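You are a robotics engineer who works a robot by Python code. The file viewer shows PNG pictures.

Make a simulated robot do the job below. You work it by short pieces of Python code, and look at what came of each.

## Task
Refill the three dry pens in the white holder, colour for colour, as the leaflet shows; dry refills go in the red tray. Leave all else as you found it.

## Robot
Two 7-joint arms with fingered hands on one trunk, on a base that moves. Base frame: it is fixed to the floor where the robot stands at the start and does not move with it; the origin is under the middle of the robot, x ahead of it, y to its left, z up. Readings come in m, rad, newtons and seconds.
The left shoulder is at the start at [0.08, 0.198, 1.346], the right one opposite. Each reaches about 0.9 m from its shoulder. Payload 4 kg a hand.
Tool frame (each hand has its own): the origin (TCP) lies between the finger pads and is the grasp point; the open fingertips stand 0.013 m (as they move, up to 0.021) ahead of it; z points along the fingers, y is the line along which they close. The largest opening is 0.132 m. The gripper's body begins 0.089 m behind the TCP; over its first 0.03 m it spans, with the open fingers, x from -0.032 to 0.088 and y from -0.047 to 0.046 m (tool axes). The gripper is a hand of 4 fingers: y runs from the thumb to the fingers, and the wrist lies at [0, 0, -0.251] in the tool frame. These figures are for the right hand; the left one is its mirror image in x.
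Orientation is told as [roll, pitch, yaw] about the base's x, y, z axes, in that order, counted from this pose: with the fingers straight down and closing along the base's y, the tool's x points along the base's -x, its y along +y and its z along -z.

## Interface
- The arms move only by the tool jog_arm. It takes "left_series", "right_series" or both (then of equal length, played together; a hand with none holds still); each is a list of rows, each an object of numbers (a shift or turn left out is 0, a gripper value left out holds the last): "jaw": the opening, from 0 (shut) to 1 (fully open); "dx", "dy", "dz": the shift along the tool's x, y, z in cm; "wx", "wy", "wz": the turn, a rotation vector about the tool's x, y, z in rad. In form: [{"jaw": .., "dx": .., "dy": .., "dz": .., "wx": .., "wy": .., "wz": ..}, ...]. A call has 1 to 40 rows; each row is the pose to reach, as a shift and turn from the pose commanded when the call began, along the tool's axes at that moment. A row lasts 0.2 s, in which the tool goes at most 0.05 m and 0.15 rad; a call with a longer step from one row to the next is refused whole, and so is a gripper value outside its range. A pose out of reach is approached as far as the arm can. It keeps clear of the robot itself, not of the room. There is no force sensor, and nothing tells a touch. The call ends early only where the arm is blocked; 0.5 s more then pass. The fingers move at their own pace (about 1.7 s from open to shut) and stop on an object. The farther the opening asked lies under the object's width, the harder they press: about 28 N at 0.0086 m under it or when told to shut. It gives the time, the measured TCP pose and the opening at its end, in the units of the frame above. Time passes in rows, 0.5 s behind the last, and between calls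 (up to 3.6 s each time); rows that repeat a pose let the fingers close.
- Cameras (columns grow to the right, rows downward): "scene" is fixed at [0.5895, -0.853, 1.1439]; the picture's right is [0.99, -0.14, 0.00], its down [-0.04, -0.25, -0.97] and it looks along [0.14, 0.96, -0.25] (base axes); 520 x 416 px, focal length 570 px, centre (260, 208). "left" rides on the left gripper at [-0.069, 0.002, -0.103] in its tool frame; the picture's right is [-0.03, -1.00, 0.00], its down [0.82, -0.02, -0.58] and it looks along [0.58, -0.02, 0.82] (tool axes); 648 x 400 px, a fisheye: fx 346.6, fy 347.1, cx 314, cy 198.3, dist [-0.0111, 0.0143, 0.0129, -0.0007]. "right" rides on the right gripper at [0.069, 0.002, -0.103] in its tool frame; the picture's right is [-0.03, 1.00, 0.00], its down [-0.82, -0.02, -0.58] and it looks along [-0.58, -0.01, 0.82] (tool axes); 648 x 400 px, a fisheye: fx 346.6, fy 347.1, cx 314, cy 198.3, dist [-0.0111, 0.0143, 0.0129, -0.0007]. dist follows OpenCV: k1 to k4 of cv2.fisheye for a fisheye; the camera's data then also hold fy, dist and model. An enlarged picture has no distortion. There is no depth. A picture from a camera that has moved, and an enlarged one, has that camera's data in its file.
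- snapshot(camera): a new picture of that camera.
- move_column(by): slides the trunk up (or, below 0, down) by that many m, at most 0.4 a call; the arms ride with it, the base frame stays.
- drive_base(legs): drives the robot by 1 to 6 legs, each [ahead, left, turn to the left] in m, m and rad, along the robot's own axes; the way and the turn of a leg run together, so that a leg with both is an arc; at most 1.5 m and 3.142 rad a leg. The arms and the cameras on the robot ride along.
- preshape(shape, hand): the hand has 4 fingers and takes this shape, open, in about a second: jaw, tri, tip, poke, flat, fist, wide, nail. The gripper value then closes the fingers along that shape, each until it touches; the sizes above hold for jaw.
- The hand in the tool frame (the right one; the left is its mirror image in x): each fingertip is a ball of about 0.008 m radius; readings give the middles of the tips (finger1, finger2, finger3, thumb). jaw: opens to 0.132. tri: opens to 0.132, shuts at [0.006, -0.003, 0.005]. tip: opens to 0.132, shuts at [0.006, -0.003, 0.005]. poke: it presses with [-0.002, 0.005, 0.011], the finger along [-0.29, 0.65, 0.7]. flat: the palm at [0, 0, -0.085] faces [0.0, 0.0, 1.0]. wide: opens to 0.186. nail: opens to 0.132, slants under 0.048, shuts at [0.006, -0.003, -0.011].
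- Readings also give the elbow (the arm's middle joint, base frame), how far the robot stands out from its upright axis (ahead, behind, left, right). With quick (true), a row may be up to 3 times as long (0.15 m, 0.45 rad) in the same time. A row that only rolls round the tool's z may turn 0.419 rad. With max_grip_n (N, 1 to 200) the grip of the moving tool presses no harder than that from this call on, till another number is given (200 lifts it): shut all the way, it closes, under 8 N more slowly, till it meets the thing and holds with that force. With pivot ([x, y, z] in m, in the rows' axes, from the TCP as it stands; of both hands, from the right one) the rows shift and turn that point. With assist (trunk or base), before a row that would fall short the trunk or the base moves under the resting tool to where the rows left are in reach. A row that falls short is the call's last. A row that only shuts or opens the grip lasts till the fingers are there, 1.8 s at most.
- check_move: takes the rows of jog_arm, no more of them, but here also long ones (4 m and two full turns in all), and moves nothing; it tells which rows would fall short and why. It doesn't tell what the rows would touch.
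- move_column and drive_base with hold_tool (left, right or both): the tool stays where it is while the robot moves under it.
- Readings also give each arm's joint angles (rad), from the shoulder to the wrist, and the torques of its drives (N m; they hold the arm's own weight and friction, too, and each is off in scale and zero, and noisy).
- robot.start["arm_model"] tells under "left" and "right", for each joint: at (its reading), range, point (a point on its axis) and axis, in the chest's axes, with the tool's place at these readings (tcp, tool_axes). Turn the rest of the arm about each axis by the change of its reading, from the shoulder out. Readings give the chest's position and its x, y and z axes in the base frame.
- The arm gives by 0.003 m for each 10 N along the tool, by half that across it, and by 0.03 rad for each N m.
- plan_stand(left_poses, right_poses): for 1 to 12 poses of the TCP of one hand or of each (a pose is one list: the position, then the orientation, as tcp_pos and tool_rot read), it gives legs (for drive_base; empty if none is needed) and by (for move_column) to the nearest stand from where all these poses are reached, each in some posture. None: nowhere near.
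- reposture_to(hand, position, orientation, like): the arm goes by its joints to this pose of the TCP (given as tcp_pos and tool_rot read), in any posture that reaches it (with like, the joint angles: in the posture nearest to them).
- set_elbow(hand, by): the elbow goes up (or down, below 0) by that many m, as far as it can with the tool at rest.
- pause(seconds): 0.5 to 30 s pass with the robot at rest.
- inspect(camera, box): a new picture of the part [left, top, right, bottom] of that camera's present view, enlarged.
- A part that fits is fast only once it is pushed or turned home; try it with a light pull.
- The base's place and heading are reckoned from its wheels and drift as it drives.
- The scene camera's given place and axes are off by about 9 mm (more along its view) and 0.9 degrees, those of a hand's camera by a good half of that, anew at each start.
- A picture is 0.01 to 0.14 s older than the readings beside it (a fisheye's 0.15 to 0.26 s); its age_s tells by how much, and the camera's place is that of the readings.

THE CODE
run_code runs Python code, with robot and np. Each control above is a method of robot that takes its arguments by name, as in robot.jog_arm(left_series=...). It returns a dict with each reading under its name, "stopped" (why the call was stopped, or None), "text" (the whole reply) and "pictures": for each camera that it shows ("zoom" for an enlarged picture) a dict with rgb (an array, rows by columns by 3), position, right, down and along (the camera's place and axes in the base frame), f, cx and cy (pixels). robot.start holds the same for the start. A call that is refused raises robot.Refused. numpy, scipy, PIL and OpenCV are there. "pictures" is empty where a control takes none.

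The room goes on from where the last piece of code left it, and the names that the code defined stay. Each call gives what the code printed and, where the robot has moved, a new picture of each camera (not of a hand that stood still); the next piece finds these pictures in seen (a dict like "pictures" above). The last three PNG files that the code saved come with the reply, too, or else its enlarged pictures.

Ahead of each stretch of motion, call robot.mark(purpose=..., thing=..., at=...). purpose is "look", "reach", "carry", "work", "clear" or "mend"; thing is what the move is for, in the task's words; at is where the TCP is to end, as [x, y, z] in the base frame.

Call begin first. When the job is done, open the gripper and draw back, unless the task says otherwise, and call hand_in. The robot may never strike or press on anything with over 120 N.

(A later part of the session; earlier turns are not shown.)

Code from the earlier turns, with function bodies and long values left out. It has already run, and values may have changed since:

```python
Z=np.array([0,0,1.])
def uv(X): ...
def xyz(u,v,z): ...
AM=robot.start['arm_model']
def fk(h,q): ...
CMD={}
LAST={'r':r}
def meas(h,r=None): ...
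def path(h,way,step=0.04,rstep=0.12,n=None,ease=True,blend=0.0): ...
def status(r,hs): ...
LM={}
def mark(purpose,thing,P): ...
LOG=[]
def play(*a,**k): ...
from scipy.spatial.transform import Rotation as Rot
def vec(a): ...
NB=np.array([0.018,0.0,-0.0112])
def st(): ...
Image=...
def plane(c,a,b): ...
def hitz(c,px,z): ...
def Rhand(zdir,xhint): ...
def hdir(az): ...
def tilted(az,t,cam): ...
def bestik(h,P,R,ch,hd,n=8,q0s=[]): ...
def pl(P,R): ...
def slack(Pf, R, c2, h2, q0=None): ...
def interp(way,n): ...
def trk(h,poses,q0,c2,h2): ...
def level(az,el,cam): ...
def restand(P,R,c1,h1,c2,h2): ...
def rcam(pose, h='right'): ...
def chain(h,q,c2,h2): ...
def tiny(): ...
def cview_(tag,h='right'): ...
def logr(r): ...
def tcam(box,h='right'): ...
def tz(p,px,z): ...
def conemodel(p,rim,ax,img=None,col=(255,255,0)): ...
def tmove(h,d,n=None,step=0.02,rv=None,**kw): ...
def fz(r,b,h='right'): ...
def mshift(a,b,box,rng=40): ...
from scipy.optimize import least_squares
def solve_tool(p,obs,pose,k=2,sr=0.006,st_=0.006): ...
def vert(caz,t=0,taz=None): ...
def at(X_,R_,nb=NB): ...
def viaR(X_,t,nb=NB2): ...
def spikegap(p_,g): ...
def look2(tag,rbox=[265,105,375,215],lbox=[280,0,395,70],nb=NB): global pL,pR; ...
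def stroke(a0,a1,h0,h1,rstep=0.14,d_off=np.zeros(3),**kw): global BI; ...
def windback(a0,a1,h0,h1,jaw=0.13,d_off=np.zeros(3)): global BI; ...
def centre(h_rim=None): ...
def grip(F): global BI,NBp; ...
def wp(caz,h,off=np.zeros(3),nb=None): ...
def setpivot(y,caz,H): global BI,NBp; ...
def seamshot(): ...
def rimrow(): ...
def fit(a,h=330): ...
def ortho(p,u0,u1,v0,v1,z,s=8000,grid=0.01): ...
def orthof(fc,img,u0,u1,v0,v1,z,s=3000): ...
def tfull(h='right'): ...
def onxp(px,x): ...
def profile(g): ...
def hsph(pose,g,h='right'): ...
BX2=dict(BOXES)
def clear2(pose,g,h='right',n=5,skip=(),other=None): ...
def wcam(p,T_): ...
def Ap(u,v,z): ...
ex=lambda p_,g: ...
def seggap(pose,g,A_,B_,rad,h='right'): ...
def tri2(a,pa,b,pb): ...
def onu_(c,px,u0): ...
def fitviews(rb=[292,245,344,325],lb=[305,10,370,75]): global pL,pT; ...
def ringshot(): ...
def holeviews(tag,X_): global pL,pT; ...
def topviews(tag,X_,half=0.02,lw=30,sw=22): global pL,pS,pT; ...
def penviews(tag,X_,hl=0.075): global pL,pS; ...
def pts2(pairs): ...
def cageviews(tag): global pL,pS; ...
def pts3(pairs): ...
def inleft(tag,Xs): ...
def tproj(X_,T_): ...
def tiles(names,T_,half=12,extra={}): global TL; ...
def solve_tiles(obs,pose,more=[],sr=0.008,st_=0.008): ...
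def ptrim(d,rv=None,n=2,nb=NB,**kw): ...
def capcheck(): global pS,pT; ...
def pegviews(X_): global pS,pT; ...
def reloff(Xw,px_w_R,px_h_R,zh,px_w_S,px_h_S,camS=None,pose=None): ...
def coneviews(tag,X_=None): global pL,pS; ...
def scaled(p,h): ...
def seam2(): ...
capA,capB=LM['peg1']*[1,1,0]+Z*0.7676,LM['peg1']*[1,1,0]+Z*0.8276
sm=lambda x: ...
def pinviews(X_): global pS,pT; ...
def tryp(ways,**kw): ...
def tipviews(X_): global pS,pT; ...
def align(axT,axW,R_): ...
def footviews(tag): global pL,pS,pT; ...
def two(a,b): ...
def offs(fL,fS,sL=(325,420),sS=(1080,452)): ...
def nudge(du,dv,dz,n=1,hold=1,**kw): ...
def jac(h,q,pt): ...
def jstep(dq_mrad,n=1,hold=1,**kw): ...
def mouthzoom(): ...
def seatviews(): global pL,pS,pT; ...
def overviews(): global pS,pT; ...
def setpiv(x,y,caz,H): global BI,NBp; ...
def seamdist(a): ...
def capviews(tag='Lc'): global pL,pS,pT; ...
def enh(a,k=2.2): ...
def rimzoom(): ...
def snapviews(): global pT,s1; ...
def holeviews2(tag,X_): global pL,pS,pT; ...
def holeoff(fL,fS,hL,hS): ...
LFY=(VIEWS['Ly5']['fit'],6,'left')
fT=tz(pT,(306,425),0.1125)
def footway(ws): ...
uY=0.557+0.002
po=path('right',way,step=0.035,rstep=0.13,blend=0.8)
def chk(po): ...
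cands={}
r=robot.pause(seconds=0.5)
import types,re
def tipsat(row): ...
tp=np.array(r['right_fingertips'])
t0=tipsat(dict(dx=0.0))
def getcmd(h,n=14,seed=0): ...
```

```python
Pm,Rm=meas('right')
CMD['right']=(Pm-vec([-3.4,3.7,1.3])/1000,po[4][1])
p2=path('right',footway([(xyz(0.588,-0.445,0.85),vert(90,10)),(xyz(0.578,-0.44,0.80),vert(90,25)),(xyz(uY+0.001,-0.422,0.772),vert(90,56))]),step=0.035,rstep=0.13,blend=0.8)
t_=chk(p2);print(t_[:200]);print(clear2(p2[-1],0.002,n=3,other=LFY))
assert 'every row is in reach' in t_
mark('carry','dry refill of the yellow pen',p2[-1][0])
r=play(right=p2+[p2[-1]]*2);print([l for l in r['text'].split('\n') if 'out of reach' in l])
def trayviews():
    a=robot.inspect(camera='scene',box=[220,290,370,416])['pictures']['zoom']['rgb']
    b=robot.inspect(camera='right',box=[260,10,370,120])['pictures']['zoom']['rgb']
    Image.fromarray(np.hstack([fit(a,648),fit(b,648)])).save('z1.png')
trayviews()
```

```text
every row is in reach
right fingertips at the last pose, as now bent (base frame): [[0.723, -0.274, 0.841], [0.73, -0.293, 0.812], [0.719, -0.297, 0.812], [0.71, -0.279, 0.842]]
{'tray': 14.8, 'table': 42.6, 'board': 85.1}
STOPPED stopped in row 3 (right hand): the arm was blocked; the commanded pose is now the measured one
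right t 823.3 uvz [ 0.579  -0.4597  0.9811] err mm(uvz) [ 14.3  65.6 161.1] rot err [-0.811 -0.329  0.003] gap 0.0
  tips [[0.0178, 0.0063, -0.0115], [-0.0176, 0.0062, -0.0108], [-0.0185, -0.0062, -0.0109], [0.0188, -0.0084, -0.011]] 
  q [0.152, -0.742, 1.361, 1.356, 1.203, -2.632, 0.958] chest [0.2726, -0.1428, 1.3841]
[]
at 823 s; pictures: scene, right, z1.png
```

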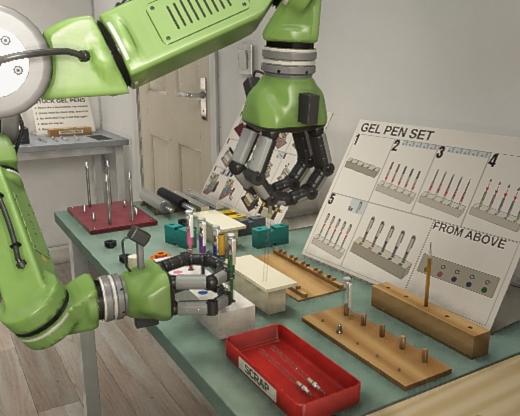

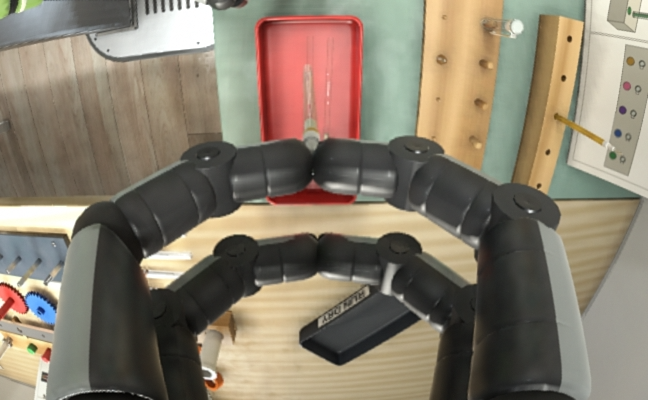

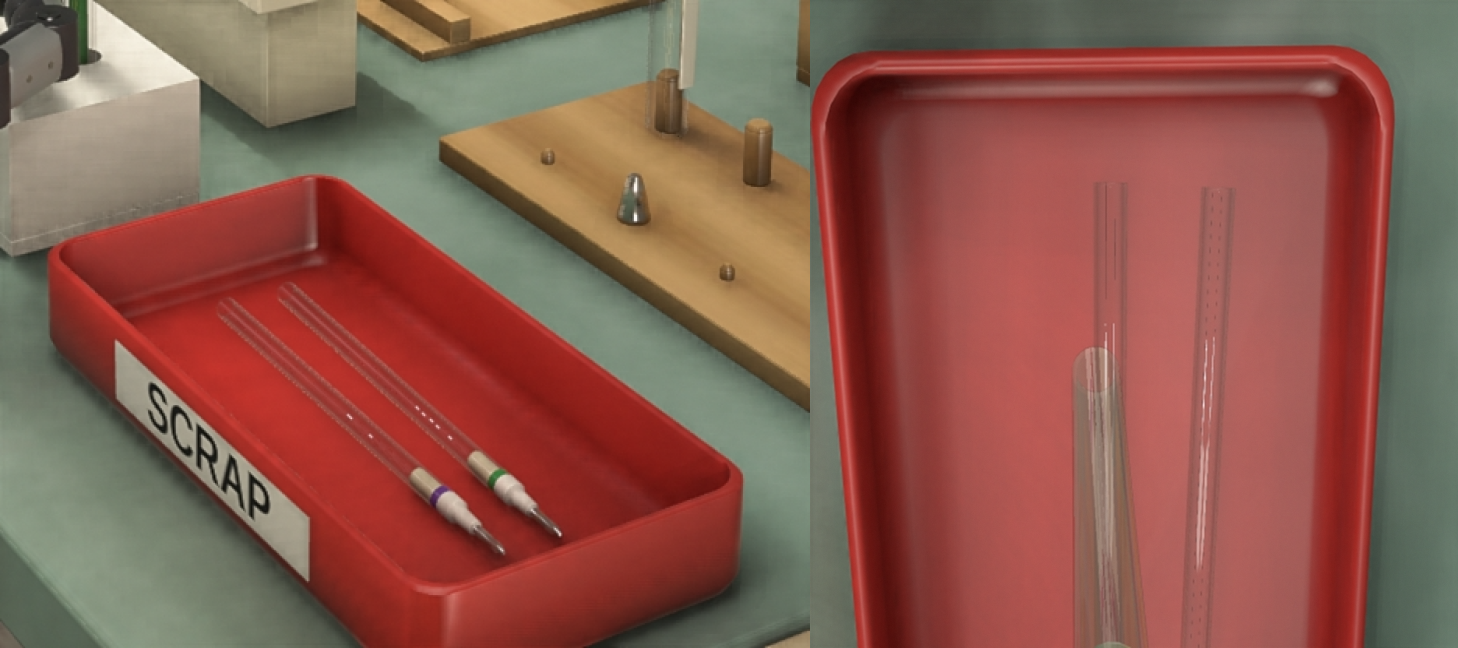

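```python
print(r['text'][:1800])
for i,l in enumerate(LOG):
    if 'right_tcp_pos' in l:
        p=uv(np.array(l['right_tcp_pos']))
        if p[1]<-0.44 and p[0]<0.62 and l['time']>400: print(i,l['time'],p.round(3),l['right_joint angles'],l.get('right_elbow'),l['right_joint torques'],l['chest position'])
for l in LOG[-5:]: print(l['time'],l['right_joint angles'],l['right_joint torques'],l['right_elbow'],l['left_joint torques'])
print({k:(v['range']) for k,v in robot.start['arm_model']['right'].items() if isinstance(v,dict) and 'range' in v} if isinstance(robot.start['arm_model']['right'],dict) else robot.start['arm_model']['right'])
```

```text
time: 823.3
left_tcp_pos: [0.6538, -0.0985, 0.8443]
left_tool_rot: [-1.384, -1.558, 1.695]
left_finger_gap: 0.0049
left_shape: nail
left_fingertips: [[-0.0173, 0.0084, -0.0112], [0.0178, 0.0094, -0.0107], [0.0188, -0.0101, -0.0108], [-0.0185, -0.0117, -0.0126]]
left_joint angles: [-1.419, -0.11, 0.466, 0.501, 0.922, 1.705, 0.218]
left_joint torques: [0.35, 6.51, 5.97, 3.7, -0.61, 0.04, 0.04]
left_elbow: [0.3135, 0.0076, 1.0738]
right_tcp_pos: [0.7076, -0.2142, 0.9811]
right_tool_rot: [0.005, 0.102, -1.188]
right_finger_gap: 0.0
right_shape: nail
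right_fingertips: [[0.0178, 0.0063, -0.0115], [-0.0176, 0.0062, -0.0108], [-0.0185, -0.0062, -0.0109], [0.0188, -0.0084, -0.011]]
right_joint angles: [0.152, -0.742, 1.361, 1.356, 1.203, -2.632, 0.958]
right_joint torques: [5.73, 3.33, 11.18, 5.5, 0.15, 0.18, 0.2]
right_elbow: [0.4285, -0.296, 1.1434]
right joints allow a turn about the tool's z of: [0.175, -4.189]
trunk travel left (down, up): [-0.794, 0.046]
robot x, y, heading: [0.269, -0.1447, 0.355]
stands out: [0.446, 0.275, 0.286, 0.305]
chest position: [0.2726, -0.1428, 1.3841]
chest axes: [[0.9374, 0.3484, -0.0006], [-0.3484, 0.9374, 0.0006], [0.0008, -0.0003, 1.0]]
stopped in row 3 (right hand): the arm was blocked; the commanded pose is now the measured one
356 593.0 [ 0.573 -0.525  0.82 ] [0.773, 0.126, 0.559, 0.483, 1.595, -2.429, 0.105] [0.555, -0.3652, 1.1165] [0.81, 9.99, 9.32, 3.98, 0.56, 0.24, 0.25] [0.2721, -0.1443, 1.3906]
357 593.7 [ 0.573 -0.525  0.814] [0.771, 0.145, 0.522, 0.485, 1.573, -2.403, 0.079] [0.5581, -0.3624, 1.1132] [1.1, 9.72, 9.51, 3.55, 0.63, 0.12, 0.17] [0.2721, -0.1443, 1.3906]
358 595.3 [ 0.573 -0.525  0.814] [0.771, 0.143, 0.524, 0.487, 1.573, -2.403, 0.079] [0.5579, -0.3646, 1.1113] [0.99, 10.27, 9.34, 3.73, 0.64, 0.09, 0.21] [0.272, -0.1442, 1.3906]
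479 821.5 [ 0.577 -0.455  0.992] [0.113, -0.782, 1.396, 1.386, 1.185, -2.653, 1.007] [0.4205, -0.3005, 1.1496] [0.67, 3.18, 9.74, 5.24, 0.1, 0.16, 0.24] [0.2729, -0.1429, 1.3839]
480 822.0 [ 0.577 -0.455  0.992] [0.112, -0.782, 1.395, 1.388, 1.183, -2.653, 1.009] [0.4229, -0.2959, 1.1502] [0.56, 3.47, 10.34, 4.78, 0.14, 0.06, 0.19] [0.273, -0.143, 1.3839]
481 823.3 [ 0.579 -0.46   0.981] [0.152, -0.742, 1.361, 1.356, 1.203, -2.632, 0.958] [0.4285, -0.296, 1.1434] [5.73, 3.33, 11.18, 5.5, 0.15, 0.18, 0.2] [0.2726, -0.1428, 1.3841]
817.4 [-0.3, -0.962, 1.58, 1.056, 0.675, -2.046, 0.972] [0.97, 2.4, 10.22, 5.42, 0.15, 0.0, 0.17] [0.4067, -0.3063, 1.1723] [0.5, 6.35, 6.38, 3.45, -0.48, 0.06, 0.01]
819.9 [-0.304, -0.93, 1.679, 1.288, 1.173, -2.74, 1.468] [0.81, 3.33, 10.99, 4.76, 0.06, 0.14, 0.21] [0.418, -0.2945, 1.183] [0.47, 6.43, 6.54, 3.84, -0.6, 0.03, -0.01]
821.5 [0.113, -0.782, 1.396, 1.386, 1.185, -2.653, 1.007] [0.67, 3.18, 9.74, 5.24, 0.1, 0.16, 0.24] [0.4205, -0.3005, 1.1496] [0.66, 7.07, 6.16, 3.4, -0.64, 0.09, 0.02]
822.0 [0.112, -0.782, 1.395, 1.388, 1.183, -2.653, 1.009] [0.56, 3.47, 10.34, 4.78, 0.14, 0.06, 0.19] [0.4229, -0.2959, 1.1502] [0.52, 6.55, 6.0, 3.75, -0.6, 0.03, 0.0]
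823.3 [0.152, -0.742, 1.361, 1.356, 1.203, -2.632, 0.958] [5.73, 3.33, 11.18, 5.5, 0.15, 0.18, 0.2] [0.4285, -0.296, 1.1434] [0.35, 6.51, 5.97, 3.7, -0.61, 0.04, 0.04]
{}
at 823 s; pictures: none, as the robot has not moved
```

```python
print(robot.start['arm_model']['right'])
for i in range(340,360):
    l=LOG[i];print(i,l['time'],uv(np.array(l['right_tcp_pos'])).round(3),l['right_joint angles'],l['right_elbow'],l['right_joint torques'][0])
```

```text
{'at': [-0.05271, -1.05453, 1.62717, 1.48789, 1.84691, 2.86007, 0.32882], 'range': [[-1.8675, 1.8675], [-1.15192, 2.16421], [-0.45379, 1.65806], [0.03491, 2.56563], [-2.86234, 2.86234], [-2.86234, 2.86234], [-3.00197, 3.00197]], 'point': [[0.0782, -0.1972, 0.1003], [0.0783, -0.1972, 0.0003], [-0.0674, -0.2049, -0.0828], [0.0539, -0.1986, -0.2043], [0.1568, -0.1931, -0.19], [0.3395, -0.1835, -0.0922], [0.3397, -0.1835, -0.1622]], 'axis': [[0.0012, -0.0002, -1.0], [0.0526, -0.9986, 0.0003], [0.0526, -0.9986, 0.0003], [0.0526, -0.9986, 0.0003], [0.8806, 0.0465, 0.4716], [0.8204, 0.2795, -0.4989], [0.0016, -0.0002, -1.0]], 'slides': [False, False, False, False, False, False, False], 'tcp': [0.3399, -0.1835, -0.3435], 'tool_axes': [[-1.0, 0.0, -0.0016], [0.0, 1.0, -0.0002], [0.0016, -0.0002, -1.0]]}
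340 558.7 [ 0.547 -0.327  0.915] [-0.394, -0.934, 1.471, 1.155, 0.696, -2.082, 2.862] [0.4025, -0.3135, 1.1651] 0.78
341 563.2 [ 0.578 -0.345  0.915] [-0.307, -0.634, 1.1, 1.375, 0.84, -2.313, 0.351] [0.4226, -0.2973, 1.1179] 1.08
342 565.1 [ 0.582 -0.333  0.914] [-0.339, -0.548, 1.004, 1.415, 0.887, -2.374, -0.361] [0.4271, -0.2875, 1.1105] 1.19
343 566.6 [ 0.582 -0.333  0.914] [-0.339, -0.55, 1.004, 1.417, 0.885, -2.374, -0.36] [0.4271, -0.2875, 1.1105] 0.81
344 567.7 [ 0.582 -0.334  0.912] [-0.339, -0.55, 0.998, 1.419, 0.88, -2.367, -0.365] [0.4281, -0.2882, 1.1084] 0.64
345 568.6 [ 0.584 -0.332  0.912] [-0.34, -0.541, 0.997, 1.41, 0.878, -2.363, -0.365] [0.4325, -0.2861, 1.1111] 0.74
346 569.7 [ 0.584 -0.332  0.912] [-0.34, -0.541, 0.998, 1.41, 0.88, -2.367, -0.363] [0.4325, -0.2861, 1.1111] 0.85
347 570.2 [ 0.584 -0.332  0.912] [-0.34, -0.541, 0.998, 1.41, 0.88, -2.367, -0.363] [0.4325, -0.2861, 1.1111] 0.91
348 572.1 [ 0.583 -0.332  0.939] [-0.34, -0.565, 1.072, 1.424, 0.97, -2.491, -0.272] [0.4316, -0.2856, 1.1167] 0.93
349 578.0 [ 0.679 -0.435  0.773] [-0.019, -0.168, 0.871, 0.682, 0.487, -1.646, 2.061] [0.5141, -0.2615, 1.1158] 0.81
350 579.4 [ 0.679 -0.434  0.767] [-0.021, -0.152, 0.848, 0.668, 0.476, -1.618, 2.059] [0.5177, -0.2597, 1.1141] 1.09
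351 581.1 [ 0.68  -0.435  0.767] [-0.021, -0.15, 0.846, 0.668, 0.476, -1.618, 2.056] [0.5177, -0.2597, 1.1141] 0.87
352 585.4 [ 0.565 -0.352  0.915] [-0.3, -0.777, 1.265, 1.299, 0.784, -2.222, 1.066] [0.4109, -0.3019, 1.138] 0.76
353 586.7 [ 0.565 -0.352  0.915] [-0.3, -0.777, 1.264, 1.299, 0.782, -2.222, 1.066] [0.4089, -0.305, 1.1357] 0.95
354 587.2 [ 0.565 -0.352  0.915] [-0.3, -0.777, 1.265, 1.299, 0.782, -2.222, 1.066] [0.4082, -0.3073, 1.1346] 0.84
355 589.7 [ 0.565 -0.35   1.035] [-0.307, -0.885, 1.623, 1.302, 1.182, -2.745, 1.471] [0.4193, -0.2933, 1.1792] 0.83
356 593.0 [ 0.573 -0.525  0.82 ] [0.773, 0.126, 0.559, 0.483, 1.595, -2.429, 0.105] [0.555, -0.3652, 1.1165] 0.81
357 593.7 [ 0.573 -0.525  0.814] [0.771, 0.145, 0.522, 0.485, 1.573, -2.403, 0.079] [0.5581, -0.3624, 1.1132] 1.1
358 595.3 [ 0.573 -0.525  0.814] [0.771, 0.143, 0.524, 0.487, 1.573, -2.403, 0.079] [0.5579, -0.3646, 1.1113] 0.99
359 599.0 [ 0.826 -0.413  0.877] [-0.061, 0.518, 0.464, 0.545, 0.572, -1.834, 0.618] [0.6353, -0.1973, 1.1808] 0.85
at 823 s; pictures: none, as the robot has not moved
```

```python
a=robot.inspect(camera='scene',box=[0,0,260,208])['pictures']['zoom']['rgb'];Image.fromarray(fit(a,800)).save('z1.png')
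```

```text
at 823 s; pictures: z1.png
```

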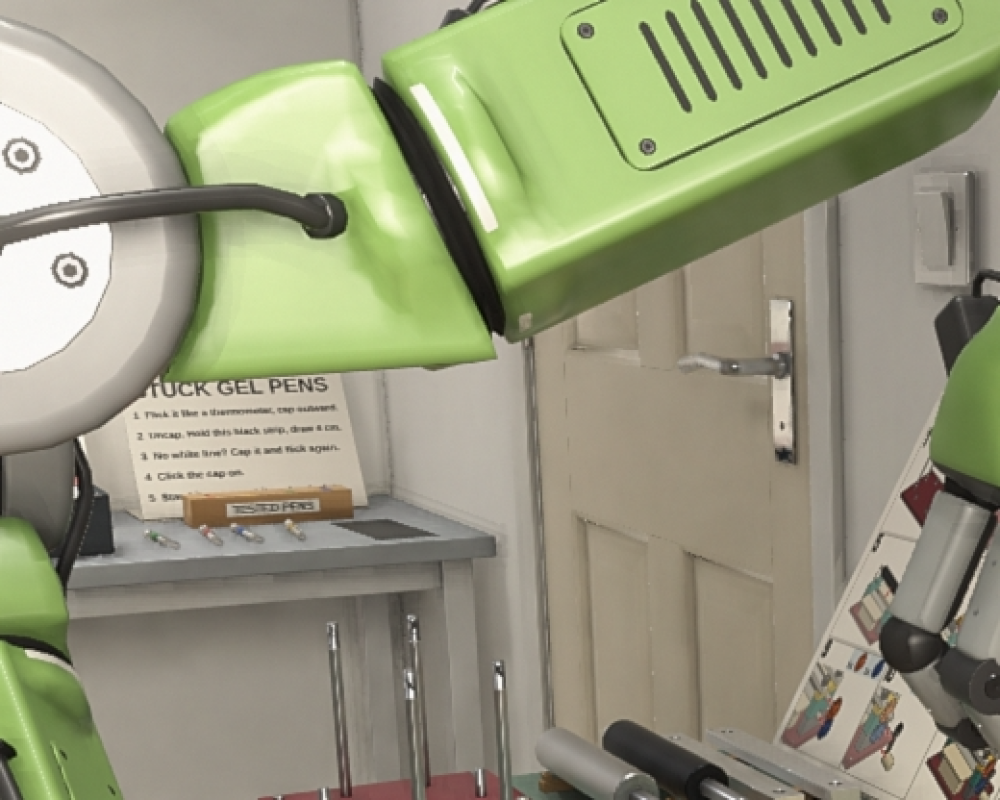

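```python
c2,h2,q=st();Pm,Rm=meas('right')
def fam(P_,R_,q0,q2s):
    Rc=Rot.from_euler('z',h2).as_matrix();pl=Rc.T@(P_-c2);Rl=Rc.T@R_;lo,hi=np.array(AM['right']['range']).T;out=[];q_=q0.copy()
    for v in q2s:
        def f(x):
            a,b,_=fk('right',x);return np.r_[a-pl,0.3*Rot.from_matrix(b@Rl.T).as_rotvec(),0.1*(x[1]-v)]
        s=least_squares(f,np.clip(q_,lo+1e-3,hi-1e-3),bounds=(lo,hi));q_=s.x;pts=fk('right',q_)[2]
        print(q_.round(2),'err %.4f'%np.linalg.norm(s.fun[:6]),'j3',pts[2].round(3),'elbow z %.3f'%(c2[2]+pts[3][2]))
fam(Pm,Rm,q['right'],[-0.742,-0.6,-0.5,-0.4,-0.3,-0.2,-0.1,0])
for p in p2[::2]:
    print('--',uv(p[0]).round(3));fam(p[0],p[1],q['right'],[-0.6,-0.4,-0.2,0])
```

```text
[ 0.15 -0.74  1.35  1.36  1.2  -2.63  0.95] err 0.0000 j3 [-0.034 -0.18  -0.124] elbow z 1.144
[ 0.15 -0.61  1.15  1.51  1.41 -2.86  1.17] err 0.0009 j3 [-0.017 -0.183 -0.137] elbow z 1.121
[ 0.15 -0.58  1.1   1.54  1.41 -2.86  1.17] err 0.0055 j3 [-0.013 -0.183 -0.14 ] elbow z 1.116
[ 0.15 -0.55  1.05  1.56  1.41 -2.86  1.17] err 0.0103 j3 [-0.008 -0.184 -0.143] elbow z 1.111
[ 0.15 -0.52  0.99  1.6   1.41 -2.86  1.18] err 0.0153 j3 [-0.004 -0.185 -0.146] elbow z 1.105
[ 0.15 -0.48  0.92  1.64  1.41 -2.86  1.18] err 0.0206 j3 [ 0.002 -0.186 -0.149] elbow z 1.099
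[ 0.15 -0.43  0.83  1.7   1.42 -2.86  1.18] err 0.0265 j3 [ 0.009 -0.187 -0.152] elbow z 1.091
[ 0.15 -0.37  0.7   1.78  1.42 -2.86  1.19] err 0.0335 j3 [ 0.018 -0.188 -0.156] elbow z 1.081
-- [ 0.583 -0.463  0.984]
[ 0.15 -0.61  1.19  1.47  1.4  -2.86  1.17] err 0.0009 j3 [-0.017 -0.182 -0.137] elbow z 1.126
[ 0.15 -0.55  1.1   1.52  1.4  -2.86  1.17] err 0.0102 j3 [-0.009 -0.184 -0.143] elbow z 1.116
[ 0.15 -0.49  0.98  1.58  1.41 -2.86  1.18] err 0.0201 j3 [ 0.001 -0.185 -0.148] elbow z 1.105
[ 0.15 -0.4   0.79  1.7   1.41 -2.86  1.18] err 0.0321 j3 [ 0.015 -0.188 -0.155] elbow z 1.089
-- [ 0.589 -0.489  0.938]
[ 0.35 -0.6   1.23  1.22  1.25 -2.51  0.7 ] err 0.0000 j3 [-0.011 -0.165 -0.138] elbow z 1.131
[ 0.35 -0.4   0.86  1.51  1.52 -2.82  1.  ] err 0.0000 j3 [ 0.017 -0.175 -0.154] elbow z 1.095
[ 0.34 -0.3   0.67  1.62  1.57 -2.86  1.06] err 0.0090 j3 [ 0.031 -0.18  -0.16 ] elbow z 1.081
[ 0.34 -0.17  0.39  1.8   1.58 -2.86  1.07] err 0.0218 j3 [ 0.052 -0.188 -0.165] elbow z 1.063
-- [ 0.581 -0.506  0.887]
[ 0.54 -0.6   1.54  0.52  1.16 -2.15  0.19] err 0.0000 j3 [-0.003 -0.148 -0.138] elbow z 1.177
[ 0.54 -0.4   0.96  1.13  1.45 -2.52  0.54] err 0.0000 j3 [ 0.023 -0.163 -0.154] elbow z 1.107
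[ 0.54 -0.2   0.54  1.46  1.68 -2.77  0.81] err 0.0000 j3 [ 0.05  -0.18  -0.164] elbow z 1.073
[ 0.54 -0.03  0.19  1.68  1.78 -2.86  0.92] err 0.0061 j3 [ 0.074 -0.194 -0.168] elbow z 1.057
-- [ 0.573 -0.516  0.853]
[ 0.68 -0.42  1.38  0.33  1.32 -2.19  0.05] err 0.0140 j3 [ 0.026 -0.154 -0.153] elbow z 1.165
[ 0.68 -0.34  1.31  0.33  1.34 -2.22  0.07] err 0.0043 j3 [ 0.035 -0.161 -0.158] elbow z 1.160
[ 0.68 -0.25  1.4   0.03  1.26 -2.1  -0.06] err 0.0040 j3 [ 0.046 -0.171 -0.162] elbow z 1.186
[ 0.68 -0.17  1.31  0.03  1.27 -2.13 -0.05] err 0.0138 j3 [ 0.056 -0.179 -0.165] elbow z 1.182
-- [ 0.566 -0.524  0.824]
[ 0.78 -0.23  1.09  0.33  1.49 -2.32  0.04] err 0.0297 j3 [ 0.051 -0.17  -0.163] elbow z 1.139
[ 0.78 -0.15  1.    0.33  1.51 -2.34  0.05] err 0.0203 j3 [ 0.06  -0.179 -0.166] elbow z 1.135
[ 0.78 -0.07  0.91  0.33  1.52 -2.36  0.05] err 0.0108 j3 [ 0.07  -0.189 -0.167] elbow z 1.131
[ 0.77  0.01  0.81  0.33  1.53 -2.37  0.05] err 0.0011 j3 [ 0.08  -0.199 -0.168] elbow z 1.129
at 823 s; pictures: none, as the robot has not moved
```

```python
mark('mend','dry refill of the yellow pen',Pm)
r=robot.set_elbow(hand='right',by=-0.02);LAST['r']=r;logr(r);print(r['stopped'],r['right_joint angles'],r['right_joint torques'],r['right_elbow'])
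CMD['right']=meas('right')
GR=getcmd('right',20)
c2,h2,q=st()
def j3(q_): return fk('right',q_)[2][2].round(3)
for name,ws in {
 'A':[(xyz(0.600,-0.435,0.82),vert(90,3)),(xyz(0.605,-0.435,0.795),vert(90,15)),(xyz(0.595,-0.428,0.782),vert(90,42)),(xyz(0.557,-0.419,0.773),vert(90,56))],
 'B':[(xyz(0.610,-0.43,0.82),vert(90,3)),(xyz(0.606,-0.425,0.785),vert(90,12)),(xyz(0.603,-0.42,0.780),vert(90,45)),(xyz(0.557,-0.419,0.773),vert(90,56))]}.items():
    p2=path('right',footway(ws),step=0.03,rstep=0.13,blend=0.8);cands[name]=p2;print(name,len(p2),chk(p2)[:100])
    Q,E=trk('right',p2,q['right'],c2,h2)
    for p,qq in zip(p2,Q): print(uv(p[0]+p[1]@fT).round(3),qq.round(2),j3(qq),clear2(p,0.002,n=2,other=LFY))
```

```text
None [0.15, -0.744, 1.361, 1.356, 1.203, -2.634, 0.958] [5.65, 3.06, 11.02, 5.13, 0.17, 0.13, 0.18] [0.4285, -0.296, 1.1434]
right 17 res mm 0.38 minus my cmd [ 0.63 -0.18  0.04] [-0.0007 -0.0025  0.0024]
A 12 every row is in reach
right fingertips at the last pose, as now bent (base frame): [[0.721, -0.276, 
[ 0.578 -0.431  0.866] [ 0.15 -0.72  1.33  1.36  1.18 -2.61  0.94] [-0.031 -0.181 -0.126] {'green': 130.4, 'other': 131.7}
[ 0.585 -0.432  0.85 ] [ 0.13 -0.66  1.25  1.36  1.12 -2.56  0.91] [-0.024 -0.184 -0.132] {'green': 120.6, 'other': 120.6}
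[ 0.596 -0.437  0.826] [ 0.11 -0.58  1.14  1.35  1.02 -2.47  0.85] [-0.013 -0.187 -0.14 ] {'other': 106.2, 'green': 110.5}
[ 0.602 -0.435  0.808] [ 0.2  -0.51  1.07  1.3   1.07 -2.41  0.74] [-0.002 -0.181 -0.146] {'other': 101.8, 'green': 114.0}
[ 0.604 -0.434  0.796] [ 0.32 -0.45  1.01  1.23  1.17 -2.39  0.63] [ 0.009 -0.175 -0.151] {'other': 104.2, 'tray': 109.1}
[ 0.602 -0.432  0.789] [ 0.42 -0.39  0.97  1.14  1.28 -2.39  0.55] [ 0.02  -0.171 -0.155] {'tray': 93.5, 'other': 108.5}
[ 0.6   -0.429  0.786] [ 0.51 -0.31  0.92  1.03  1.38 -2.41  0.48] [ 0.033 -0.172 -0.159] {'tray': 79.1, 'table': 106.9}
[ 0.597 -0.428  0.783] [ 0.59 -0.22  0.86  0.91  1.48 -2.44  0.42] [ 0.048 -0.177 -0.164] {'tray': 64.8, 'table': 92.6}
[ 0.589 -0.426  0.78 ] [ 0.66 -0.12  0.78  0.78  1.56 -2.47  0.35] [ 0.062 -0.185 -0.166] {'tray': 48.9, 'table': 76.7}
[ 0.573 -0.422  0.776] [ 0.73 -0.03  0.68  0.67  1.63 -2.5   0.27] [ 0.075 -0.194 -0.168] {'tray': 31.4, 'table': 59.2}
[ 0.561 -0.42   0.774] [ 0.77  0.04  0.6   0.59  1.66 -2.52  0.22] [ 0.084 -0.202 -0.167] {'tray': 19.7, 'table': 47.5}
[ 0.557 -0.419  0.773] [ 0.79  0.07  0.57  0.57  1.66 -2.52  0.2 ] [ 0.087 -0.206 -0.167] {'tray': 15.8, 'table': 43.6}
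B 13 every row is in reach
right fingertips at the last pose, as now bent (base frame): [[0.721, -0.276, 
[ 0.578 -0.43   0.867] [ 0.15 -0.72  1.33  1.36  1.18 -2.62  0.95] [-0.031 -0.181 -0.126] {'green': 130.6, 'other': 132.4}
[ 0.587 -0.43   0.853] [ 0.13 -0.66  1.26  1.35  1.13 -2.57  0.92] [-0.024 -0.184 -0.133] {'green': 121.2, 'other': 123.3}
[ 0.601 -0.431  0.831] [ 0.1  -0.57  1.16  1.32  1.04 -2.49  0.88] [-0.012 -0.188 -0.141] {'green': 108.4, 'other': 109.6}
[ 0.608 -0.429  0.808] [ 0.13 -0.51  1.07  1.3   1.02 -2.4   0.79] [-0.002 -0.186 -0.147] {'other': 97.3, 'green': 103.2}
[ 0.606 -0.425  0.789] [ 0.23 -0.46  1.    1.26  1.08 -2.34  0.67] [ 0.005 -0.18  -0.15 ] {'other': 91.4, 'tray': 106.6}
[ 0.605 -0.422  0.781] [ 0.34 -0.41  0.96  1.19  1.18 -2.33  0.58] [ 0.015 -0.175 -0.154] {'tray': 90.6, 'other': 94.5}
[ 0.605 -0.42   0.779] [ 0.43 -0.35  0.92  1.1   1.3  -2.35  0.5 ] [ 0.027 -0.173 -0.158] {'tray': 78.7, 'other': 101.6}
[ 0.604 -0.419  0.778] [ 0.52 -0.26  0.87  0.98  1.4  -2.38  0.44] [ 0.041 -0.176 -0.162] {'tray': 66.8, 'table': 94.6}
[ 0.603 -0.419  0.779] [ 0.59 -0.15  0.8   0.85  1.5  -2.41  0.38] [ 0.057 -0.183 -0.166] {'tray': 54.8, 'table': 82.6}
[ 0.594 -0.419  0.778] [ 0.66 -0.05  0.72  0.73  1.58 -2.45  0.31] [ 0.071 -0.192 -0.167] {'tray': 41.5, 'table': 69.3}
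[ 0.575 -0.419  0.776] [ 0.73  0.01  0.65  0.64  1.63 -2.49  0.25] [ 0.079 -0.198 -0.168] {'tray': 27.7, 'table': 55.5}
[ 0.562 -0.419  0.774] [ 0.77  0.05  0.59  0.58  1.66 -2.51  0.21] [ 0.085 -0.203 -0.167] {'tray': 18.8, 'table': 46.6}
[ 0.557 -0.419  0.773] [ 0.79  0.07  0.57  0.56  1.66 -2.52  0.19] [ 0.087 -0.206 -0.167] {'tray': 15.8, 'table': 43.6}
at 824 s; pictures: scene
```

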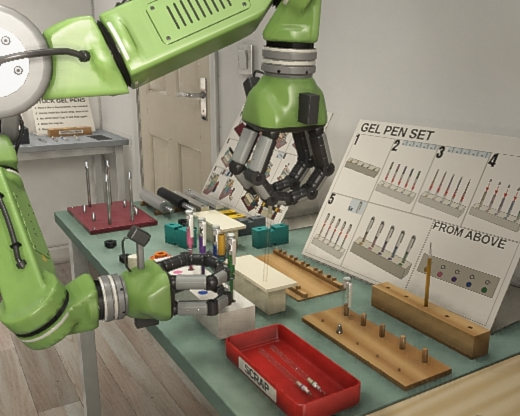

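```python
save=CMD['right'];fP=np.array([0.0178,-0.001,0.1116])
CMD['right']=(xyz(0.568,-0.354,1.034),vert(90));F0=CMD['right'][0]+CMD['right'][1]@fP
pp=path('right',[(X_-R2@fP,R2) for X_,R2 in [(F0+vec([0.01,-0.035,0]),vert(90,0)),(xyz(0.585,-0.44,0.87),vert(90,5)),(xyz(0.578,-0.44,0.80),vert(90,25)),(xyz(0.576,-0.422,0.771),vert(90,56))]],step=0.035,rstep=0.13,blend=0.8)
CMD['right']=save
Q,E=trk('right',[(p[0]+vec([-3,3.8,1])/1000,p[1]) for p in pp],np.array([-0.307,-0.885,1.623,1.302,1.182,-2.745,1.471]),np.array([0.2721,-0.1443,1.3906]),h2)
print('purple:',[j3(qq)[:2].tolist() for qq in Q],Q[-1].round(2))
for name,ws in {
 'C':[(xyz(0.590,-0.415,0.862),vert(90,5)),(xyz(0.635,-0.425,0.83),vert(90,8)),(xyz(0.635,-0.43,0.812),vert(90,25)),(xyz(0.595,-0.428,0.795),vert(90,48)),(xyz(0.557,-0.419,0.773),vert(90,56))],
 'D':[(xyz(0.590,-0.415,0.862),vert(90,5)),(xyz(0.65,-0.425,0.835),vert(90,10)),(xyz(0.635,-0.43,0.815),vert(90,35)),(xyz(0.585,-0.428,0.797),vert(90,52)),(xyz(0.557,-0.419,0.773),vert(90,56))]}.items():
    p2=path('right',footway(ws),step=0.03,rstep=0.13,blend=0.6);cands[name]=p2;print(name,len(p2),chk(p2)[:100])
    Q,E=trk('right',p2,q['right'],c2,h2)
    for p,qq in zip(p2,Q): print(uv(p[0]+p[1]@fT).round(3),qq.round(2),j3(qq),clear2(p,0.002,n=2,other=LFY))
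print({k:v for k,v in BX2.items()})
```

```text
purple: [[-0.044, -0.233], [-0.045, -0.225], [-0.043, -0.212], [-0.038, -0.198], [-0.029, -0.186], [-0.018, -0.175], [-0.005, -0.166], [0.011, -0.163], [0.026, -0.164], [0.042, -0.171], [0.06, -0.182], [0.079, -0.198], [0.093, -0.211], [0.098, -0.216]] [ 0.76  0.16  0.43  0.6   1.64 -2.47  0.17]
C 13 every row is in reach
right fingertips at the last pose, as now bent (base frame): [[0.721, -0.276, 
[ 0.578 -0.427  0.869] [ 0.14 -0.73  1.35  1.35  1.19 -2.62  0.96] [-0.032 -0.182 -0.125] {'green': 129.7, 'other': 133.3}
[ 0.589 -0.42   0.862] [ 0.1  -0.67  1.31  1.32  1.15 -2.59  0.97] [-0.026 -0.187 -0.131] {'green': 119.3, 'other': 127.7}
[ 0.608 -0.419  0.849] [ 0.11 -0.57  1.24  1.26  1.13 -2.54  0.93] [-0.011 -0.187 -0.142] {'green': 112.7, 'other': 123.2}
[ 0.628 -0.425  0.834] [ 0.14 -0.45  1.14  1.2   1.11 -2.48  0.85] [ 0.006 -0.187 -0.151] {'green': 115.0, 'other': 123.3}
[ 0.635 -0.426  0.823] [ 0.24 -0.38  1.08  1.14  1.18 -2.44  0.75] [ 0.018 -0.182 -0.156] {'green': 123.9, 'other': 126.8}
[ 0.635 -0.428  0.816] [ 0.35 -0.32  1.03  1.07  1.29 -2.43  0.66] [ 0.029 -0.179 -0.159] {'tray': 123.2, 'other': 132.0}
[ 0.63  -0.429  0.809] [ 0.45 -0.26  0.98  0.98  1.39 -2.44  0.57] [ 0.04  -0.179 -0.162] {'tray': 105.9, 'table': 133.5}
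[ 0.618 -0.428  0.803] [ 0.54 -0.2   0.92  0.89  1.49 -2.46  0.5 ] [ 0.049 -0.18  -0.164] {'tray': 87.9, 'table': 115.7}
[ 0.606 -0.427  0.798] [ 0.62 -0.12  0.84  0.78  1.58 -2.49  0.42] [ 0.062 -0.185 -0.166] {'tray': 70.0, 'table': 97.8}
[ 0.591 -0.426  0.793] [ 0.69 -0.03  0.74  0.67  1.65 -2.52  0.34] [ 0.074 -0.194 -0.168] {'tray': 51.2, 'table': 79.0}
[ 0.573 -0.423  0.782] [ 0.74  0.02  0.66  0.61  1.66 -2.52  0.27] [ 0.081 -0.199 -0.168] {'tray': 32.1, 'table': 59.9}
[ 0.561 -0.42   0.775] [ 0.78  0.06  0.59  0.58  1.67 -2.52  0.22] [ 0.085 -0.204 -0.167] {'tray': 19.9, 'table': 47.7}
[ 0.557 -0.419  0.773] [ 0.79  0.07  0.57  0.57  1.66 -2.52  0.2 ] [ 0.087 -0.206 -0.167] {'tray': 15.8, 'table': 43.6}
D 13 every row is in reach
right fingertips at the last pose, as now bent (base frame): [[0.721, -0.276, 
[ 0.578 -0.427  0.869] [ 0.14 -0.73  1.35  1.35  1.19 -2.62  0.96] [-0.032 -0.182 -0.125] {'green': 129.5, 'other': 133.2}
[ 0.59  -0.42   0.862] [ 0.1  -0.67  1.31  1.32  1.15 -2.59  0.98] [-0.025 -0.187 -0.131] {'green': 119.3, 'other': 128.2}
[ 0.612 -0.419  0.852] [ 0.12 -0.55  1.25  1.24  1.15 -2.55  0.93] [-0.009 -0.187 -0.143] {'green': 115.6, 'other': 127.4}
[ 0.637 -0.423  0.841] [ 0.15 -0.42  1.16  1.16  1.15 -2.5   0.86] [ 0.011 -0.187 -0.153] {'green': 121.0, 'other': 132.4}
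[ 0.647 -0.425  0.831] [ 0.23 -0.34  1.09  1.1   1.2  -2.46  0.78] [ 0.025 -0.185 -0.158] {'green': 128.7, 'other': 136.9}
[ 0.643 -0.426  0.824] [ 0.34 -0.29  1.05  1.04  1.31 -2.45  0.69] [ 0.033 -0.181 -0.161] {'tray': 131.9, 'refills': 138.3}
[ 0.639 -0.427  0.819] [ 0.44 -0.23  0.99  0.94  1.42 -2.46  0.6 ] [ 0.044 -0.181 -0.163] {'tray': 115.3, 'refills': 138.7}
[ 0.631 -0.429  0.813] [ 0.53 -0.15  0.92  0.84  1.52 -2.47  0.52] [ 0.057 -0.184 -0.166] {'tray': 97.1, 'table': 124.5}
[ 0.612 -0.428  0.806] [ 0.62 -0.09  0.85  0.74  1.61 -2.51  0.44] [ 0.066 -0.188 -0.167] {'tray': 75.8, 'table': 103.6}
[ 0.591 -0.427  0.799] [ 0.71 -0.01  0.74  0.63  1.68 -2.54  0.35] [ 0.077 -0.196 -0.168] {'tray': 54.0, 'table': 81.8}
[ 0.572 -0.424  0.786] [ 0.76  0.04  0.65  0.59  1.68 -2.54  0.27] [ 0.083 -0.202 -0.167] {'tray': 33.3, 'table': 61.1}
[ 0.561 -0.42   0.776] [ 0.78  0.06  0.59  0.58  1.67 -2.53  0.22] [ 0.086 -0.205 -0.167] {'tray': 20.2, 'table': 48.0}
[ 0.557 -0.419  0.773] [ 0.79  0.07  0.56  0.57  1.67 -2.52  0.2 ] [ 0.087 -0.206 -0.167] {'tray': 15.8, 'table': 43.6}
{'table': ([0.48, -1.2, 0.7], [1.1, 0.5, 0.7612]), 'holder': ([0.548, -0.3535, 0.76], [0.6078, -0.095, 0.8006]), 'blue': ([0.579, -0.284, 0.8], [0.593, -0.266, 0.903]), 'pens': ([0.579, -0.234, 0.8], [0.593, -0.116, 0.903]), 'tray': ([0.53, -0.578, 0.76], [0.621, -0.4, 0.789]), 'board': ([0.683, -0.581, 0.76], [0.76, -0.363, 0.7676]), 'plate': ([0.638, -0.333, 0.806], [0.6948, -0.184, 0.811]), 'cream': ([0.6505, -0.32, 0.76], [0.681, -0.199, 0.806]), 'pegs': ([0.739, -0.556, 0.76], [0.747, -0.389, 0.7862]), 'refills': ([0.822, -0.476, 0.76], [0.829, -0.39, 0.8935]), 'rack': ([0.81, -0.575, 0.76], [0.84, -0.375, 0.7957]), 'grey': ([0.651, -0.163, 0.76], [0.679, -0.12, 0.7966]), 'grey2': ([0.657, -0.12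, 0.76], [0.686, -0.082, 0.7966]), 'flat': ([0.7175, -0.303, 0.76], [0.82, -0.085, 0.7642]), 'rail1': ([0.729, -0.303, 0.76], [0.738, -0.085, 0.776]), 'rail2': ([0.806, -0.303, 0.76], [0.815, -0.085, 0.776]), 'cream2': ([0.724, -0.028, 0.806], [0.777, 0.12, 0.811]), 'teal': ([0.79, -0.045, 0.76], [0.86, 0.0, 0.797]), 'teal2': ([0.655, 0.03, 0.76], [0.69, 0.11, 0.797]), 'wheel': ([0.676, -0.0553, 0.76], [0.701, -0.03, 0.772]), 'wheel2': ([0.607, -0.076, 0.76], [0.632, -0.051, 0.772]), 'green': ([0.579, -0.335, 0.8], [0.593, -0.317, 0.903])}
at 824 s; pictures: scene
```

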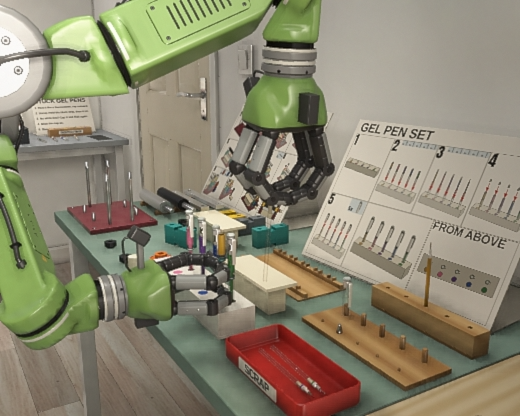

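```python
ws=[(xyz(0.588,-0.408,0.864),vert(90,5)),(xyz(0.65,-0.422,0.835),vert(90,10)),(xyz(0.635,-0.43,0.815),vert(90,35)),(xyz(0.585,-0.428,0.797),vert(90,52)),(xyz(0.556,-0.418,0.773),vert(90,56))]
p2=path('right',footway(ws),step=0.028,rstep=0.125,blend=0.5)
t_=chk(p2);print(len(p2),t_[:60]);assert 'every row is in reach' in t_
mark('carry','dry refill of the yellow pen',p2[-1][0])
r=play(right=p2+[p2[-1]]*2);print([l for l in r['text'].split('\n') if 'out of reach' in l],r['right_joint torques'])
trayviews()
```

```text
14 every row is in reach
right fingertips at the last pose, as 
right t 827.5 uvz [ 0.5614 -0.5232  0.8219] err mm(uvz) [ 0.7 -1.9  0.9] rot err [-0.004 -0.002 -0.002] gap 0.0
  tips [[0.0178, 0.0063, -0.0115], [-0.0176, 0.0062, -0.0108], [-0.0185, -0.0062, -0.0109], [0.0188, -0.0084, -0.011]] 
  q [0.785, 0.037, 0.656, 0.506, 1.641, -2.501, 0.173] chest [0.2721, -0.1436, 1.3822]
[] [0.91, 9.3, 9.28, 3.64, 0.65, 0.16, 0.23]
at 828 s; pictures: scene, right, z1.png
```

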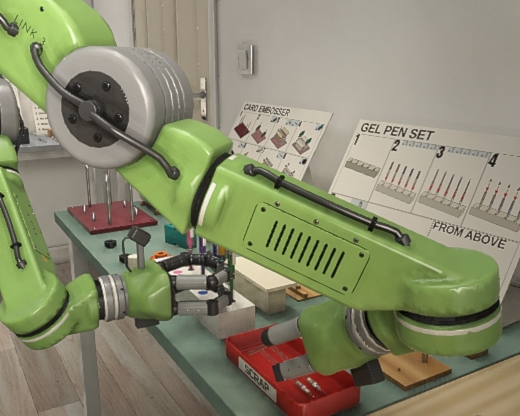

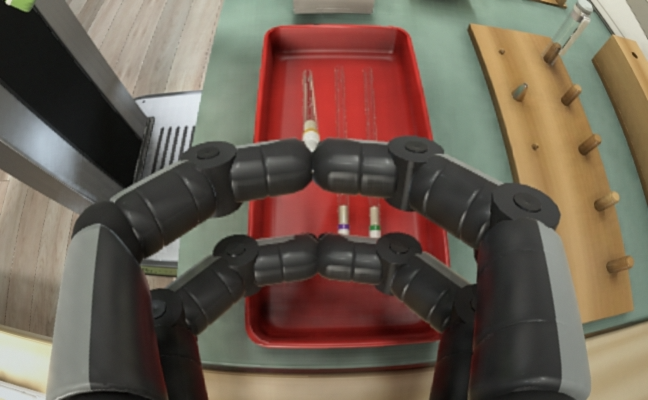

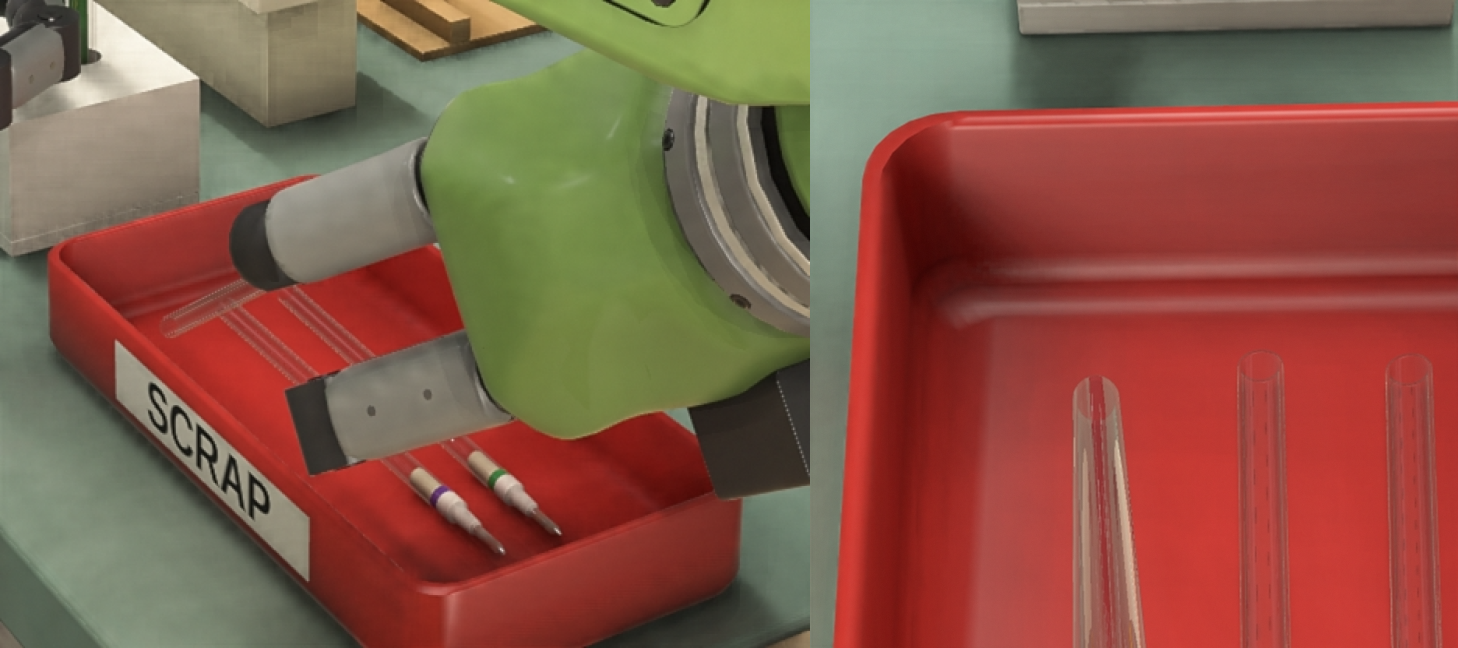

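```python
P_,R_=CMD['right'];tg=(P_-Z*0.0075,R_)
mark('carry','dry refill of the yellow pen',tg[0])
r0=r
r=play(right=[(P_-Z*0.004,R_),tg,tg]);print(fz(r,r0))
mark('clear','dry refill of the yellow pen',tg[0])
r=play(right=[tg]*3,rjaw=0.13)
trayviews()
```

```text
right t 828.2 uvz [ 0.5612 -0.5238  0.8134] err mm(uvz) [ 0.5 -2.5 -0.1] rot err [-0.003  0.    -0.003] gap 0.0
  tips [[0.0178, 0.0063, -0.0115], [-0.0176, 0.0062, -0.0108], [-0.0185, -0.0062, -0.0109], [0.0188, -0.0084, -0.011]] 
  q [0.785, 0.07, 0.6, 0.508, 1.613, -2.468, 0.136] chest [0.2723, -0.1438, 1.3822]
[ 0.02  0.06  0.29  0.25 -0.07  0.01 -0.06]
right t 830.3 uvz [ 0.5611 -0.5239  0.8135] err mm(uvz) [ 0.4 -2.6 -0. ] rot err [-0.004 -0.001 -0.003] gap 0.0157
  tips [[0.0181, 0.0159, -0.0103], [-0.0177, 0.0158, -0.0121], [-0.0187, -0.0164, -0.0105], [0.0194, -0.0167, -0.0115]] 
  q [0.785, 0.068, 0.602, 0.51, 1.611, -2.466, 0.136] chest [0.2722, -0.1437, 1.3822]
at 830 s; pictures: scene, right, z1.png
```

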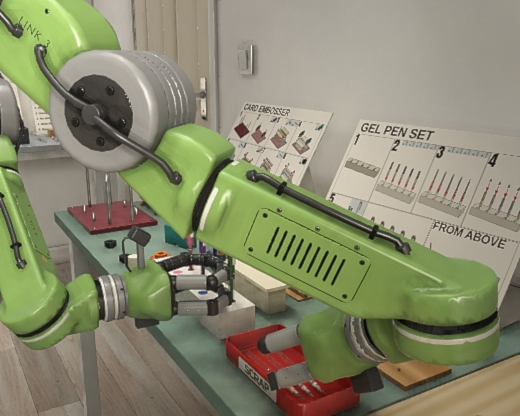

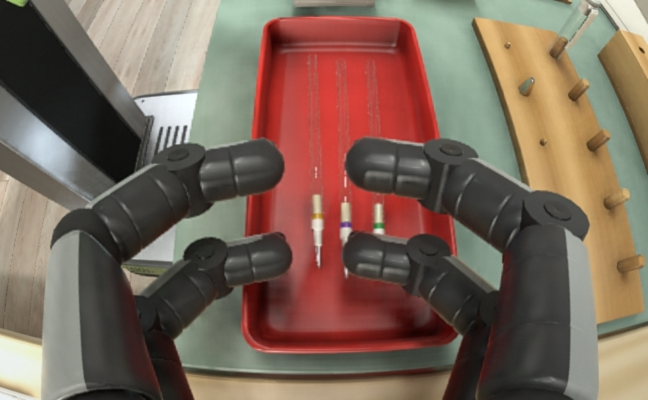

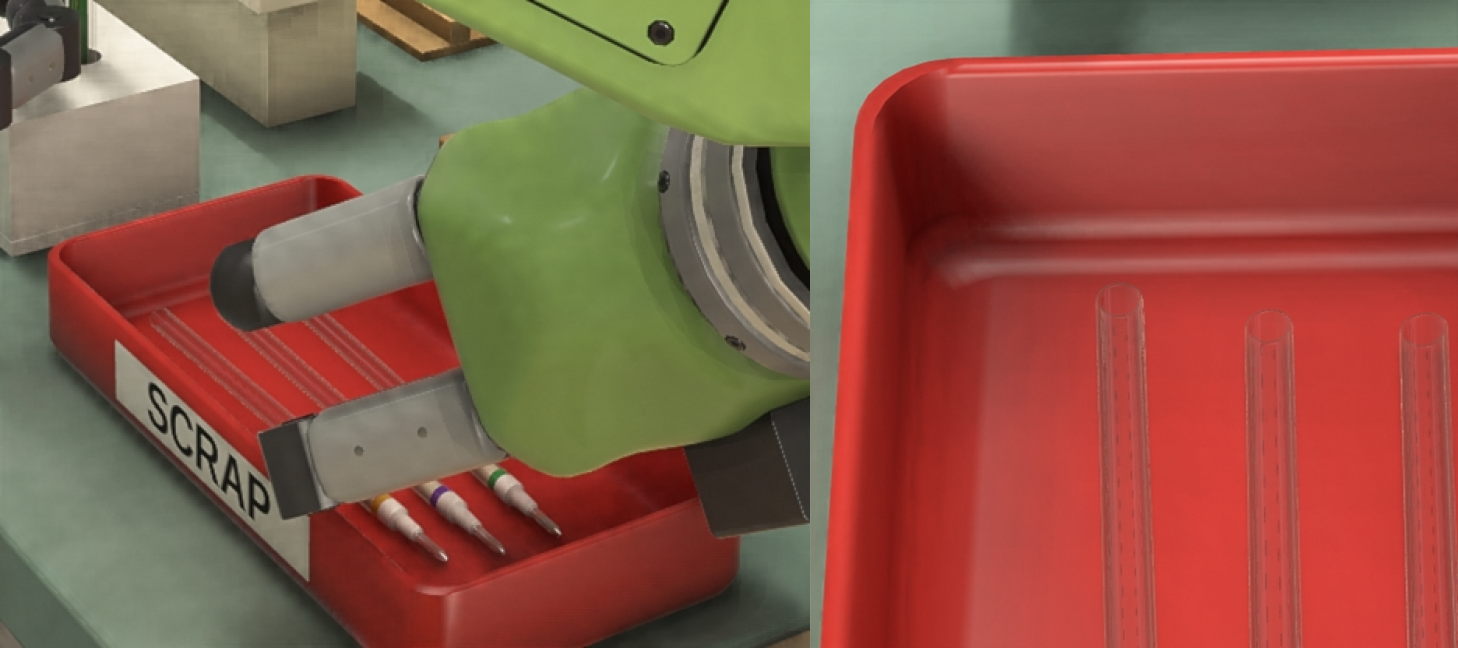

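```python
BIr=vec([0,-0.5,1.0])/1000
NBr=np.array([0.018,-0.0005,NB[2]])
tg=at(LM['ty']-Z*0.0052-BIr,vert(90),NBr);P_,R_=CMD['right']
po=path('right',[(P_+vec([0.012,0,0.035]),R_),at(xyz(0.68,-0.505,0.915),vert(90,30)),(tg[0]+vec([-0.02,0,0.045]),vert(90,2)),(tg[0]+Z*0.025,tg[1]),tg],step=0.035,rstep=0.13,blend=0.6)
c2,h2,q=st();Q,E=trk('right',po,q['right'],c2,h2);print(len(po),np.max(E),chk(po)[:60])
for p,qq in zip(po,Q): print(uv(p[0]+p[1]@NB).round(3),qq.round(2),j3(qq)[:2],clear2(p,0.017,n=2,other=LFY,skip=('refills',)),seggap(p,0.017,capA,capB,0.007),seggap(p,0.017,LM['ty'],LM['ty']-Z*0.1,0.002))
```

```text
13 3.3263388511332627e-06 every row is in reach
right fingertips at the last pose, as 
[ 0.563 -0.521  0.841] [ 0.78  0.06  0.62  0.5   1.63 -2.48  0.16] [ 0.086 -0.204] {'tray': 14.3, 'table': 42.1} 189.2 217.0
[ 0.57  -0.52   0.858] [ 0.77  0.02  0.72  0.48  1.68 -2.52  0.22] [ 0.081 -0.2  ] {'tray': 31.5, 'table': 59.3} 186.4 210.3
[ 0.59  -0.518  0.877] [ 0.71 -0.04  0.82  0.53  1.67 -2.52  0.3 ] [ 0.074 -0.193] {'tray': 52.2, 'table': 80.0} 175.3 190.3
[ 0.619 -0.514  0.89 ] [ 0.63 -0.06  0.87  0.62  1.58 -2.45  0.36] [ 0.07  -0.191] {'tray': 67.8, 'table': 95.6} 158.6 162.0
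[ 0.648 -0.51   0.902] [ 0.55 -0.06  0.89  0.69  1.47 -2.39  0.41] [ 0.07  -0.192] {'tray': 85.7, 'board': 108.5} 146.2 135.5
[ 0.677 -0.505  0.913] [ 0.46 -0.02  0.9   0.73  1.35 -2.34  0.46] [ 0.075 -0.196] {'tray': 107.9, 'pegs': 112.3} 138.1 111.1
[ 0.708 -0.498  0.919] [ 0.37  0.04  0.87  0.75  1.22 -2.27  0.5 ] [ 0.085 -0.2  ] {'pegs': 113.8, 'tray': 129.1} 127.8 86.5
[ 0.74  -0.489  0.924] [ 0.28  0.13  0.82  0.74  1.07 -2.21  0.53] [ 0.1   -0.203] {'pegs': 119.9, 'rack': 124.9} 121.9 62.4
[ 0.771 -0.481  0.928] [ 0.19  0.25  0.74  0.71  0.92 -2.15  0.56] [ 0.119 -0.205] {'rack': 123.2, 'pegs': 129.8} 121.4 42.0
[ 0.802 -0.474  0.928] [ 0.11  0.38  0.64  0.66  0.75 -2.08  0.58] [ 0.141 -0.204] {'leaf': 114.2, 'rack': 123.5} 124.4 29.7
[ 0.822 -0.472  0.91 ] [ 0.08  0.51  0.5   0.59  0.64 -1.95  0.53] [ 0.161 -0.204] {'leaf': 88.3, 'rack': 107.5} 116.3 8.4
[ 0.826 -0.472  0.893] [ 0.08  0.57  0.41  0.55  0.59 -1.87  0.49] [ 0.169 -0.205] {'leaf': 76.0, 'rack': 90.2} 106.7 -4.4
[ 0.826 -0.472  0.887] [ 0.08  0.58  0.39  0.55  0.58 -1.84  0.48] [ 0.17  -0.205] {'leaf': 72.8, 'rack': 83.9} 102.9 -4.5
at 830 s; pictures: scene
```

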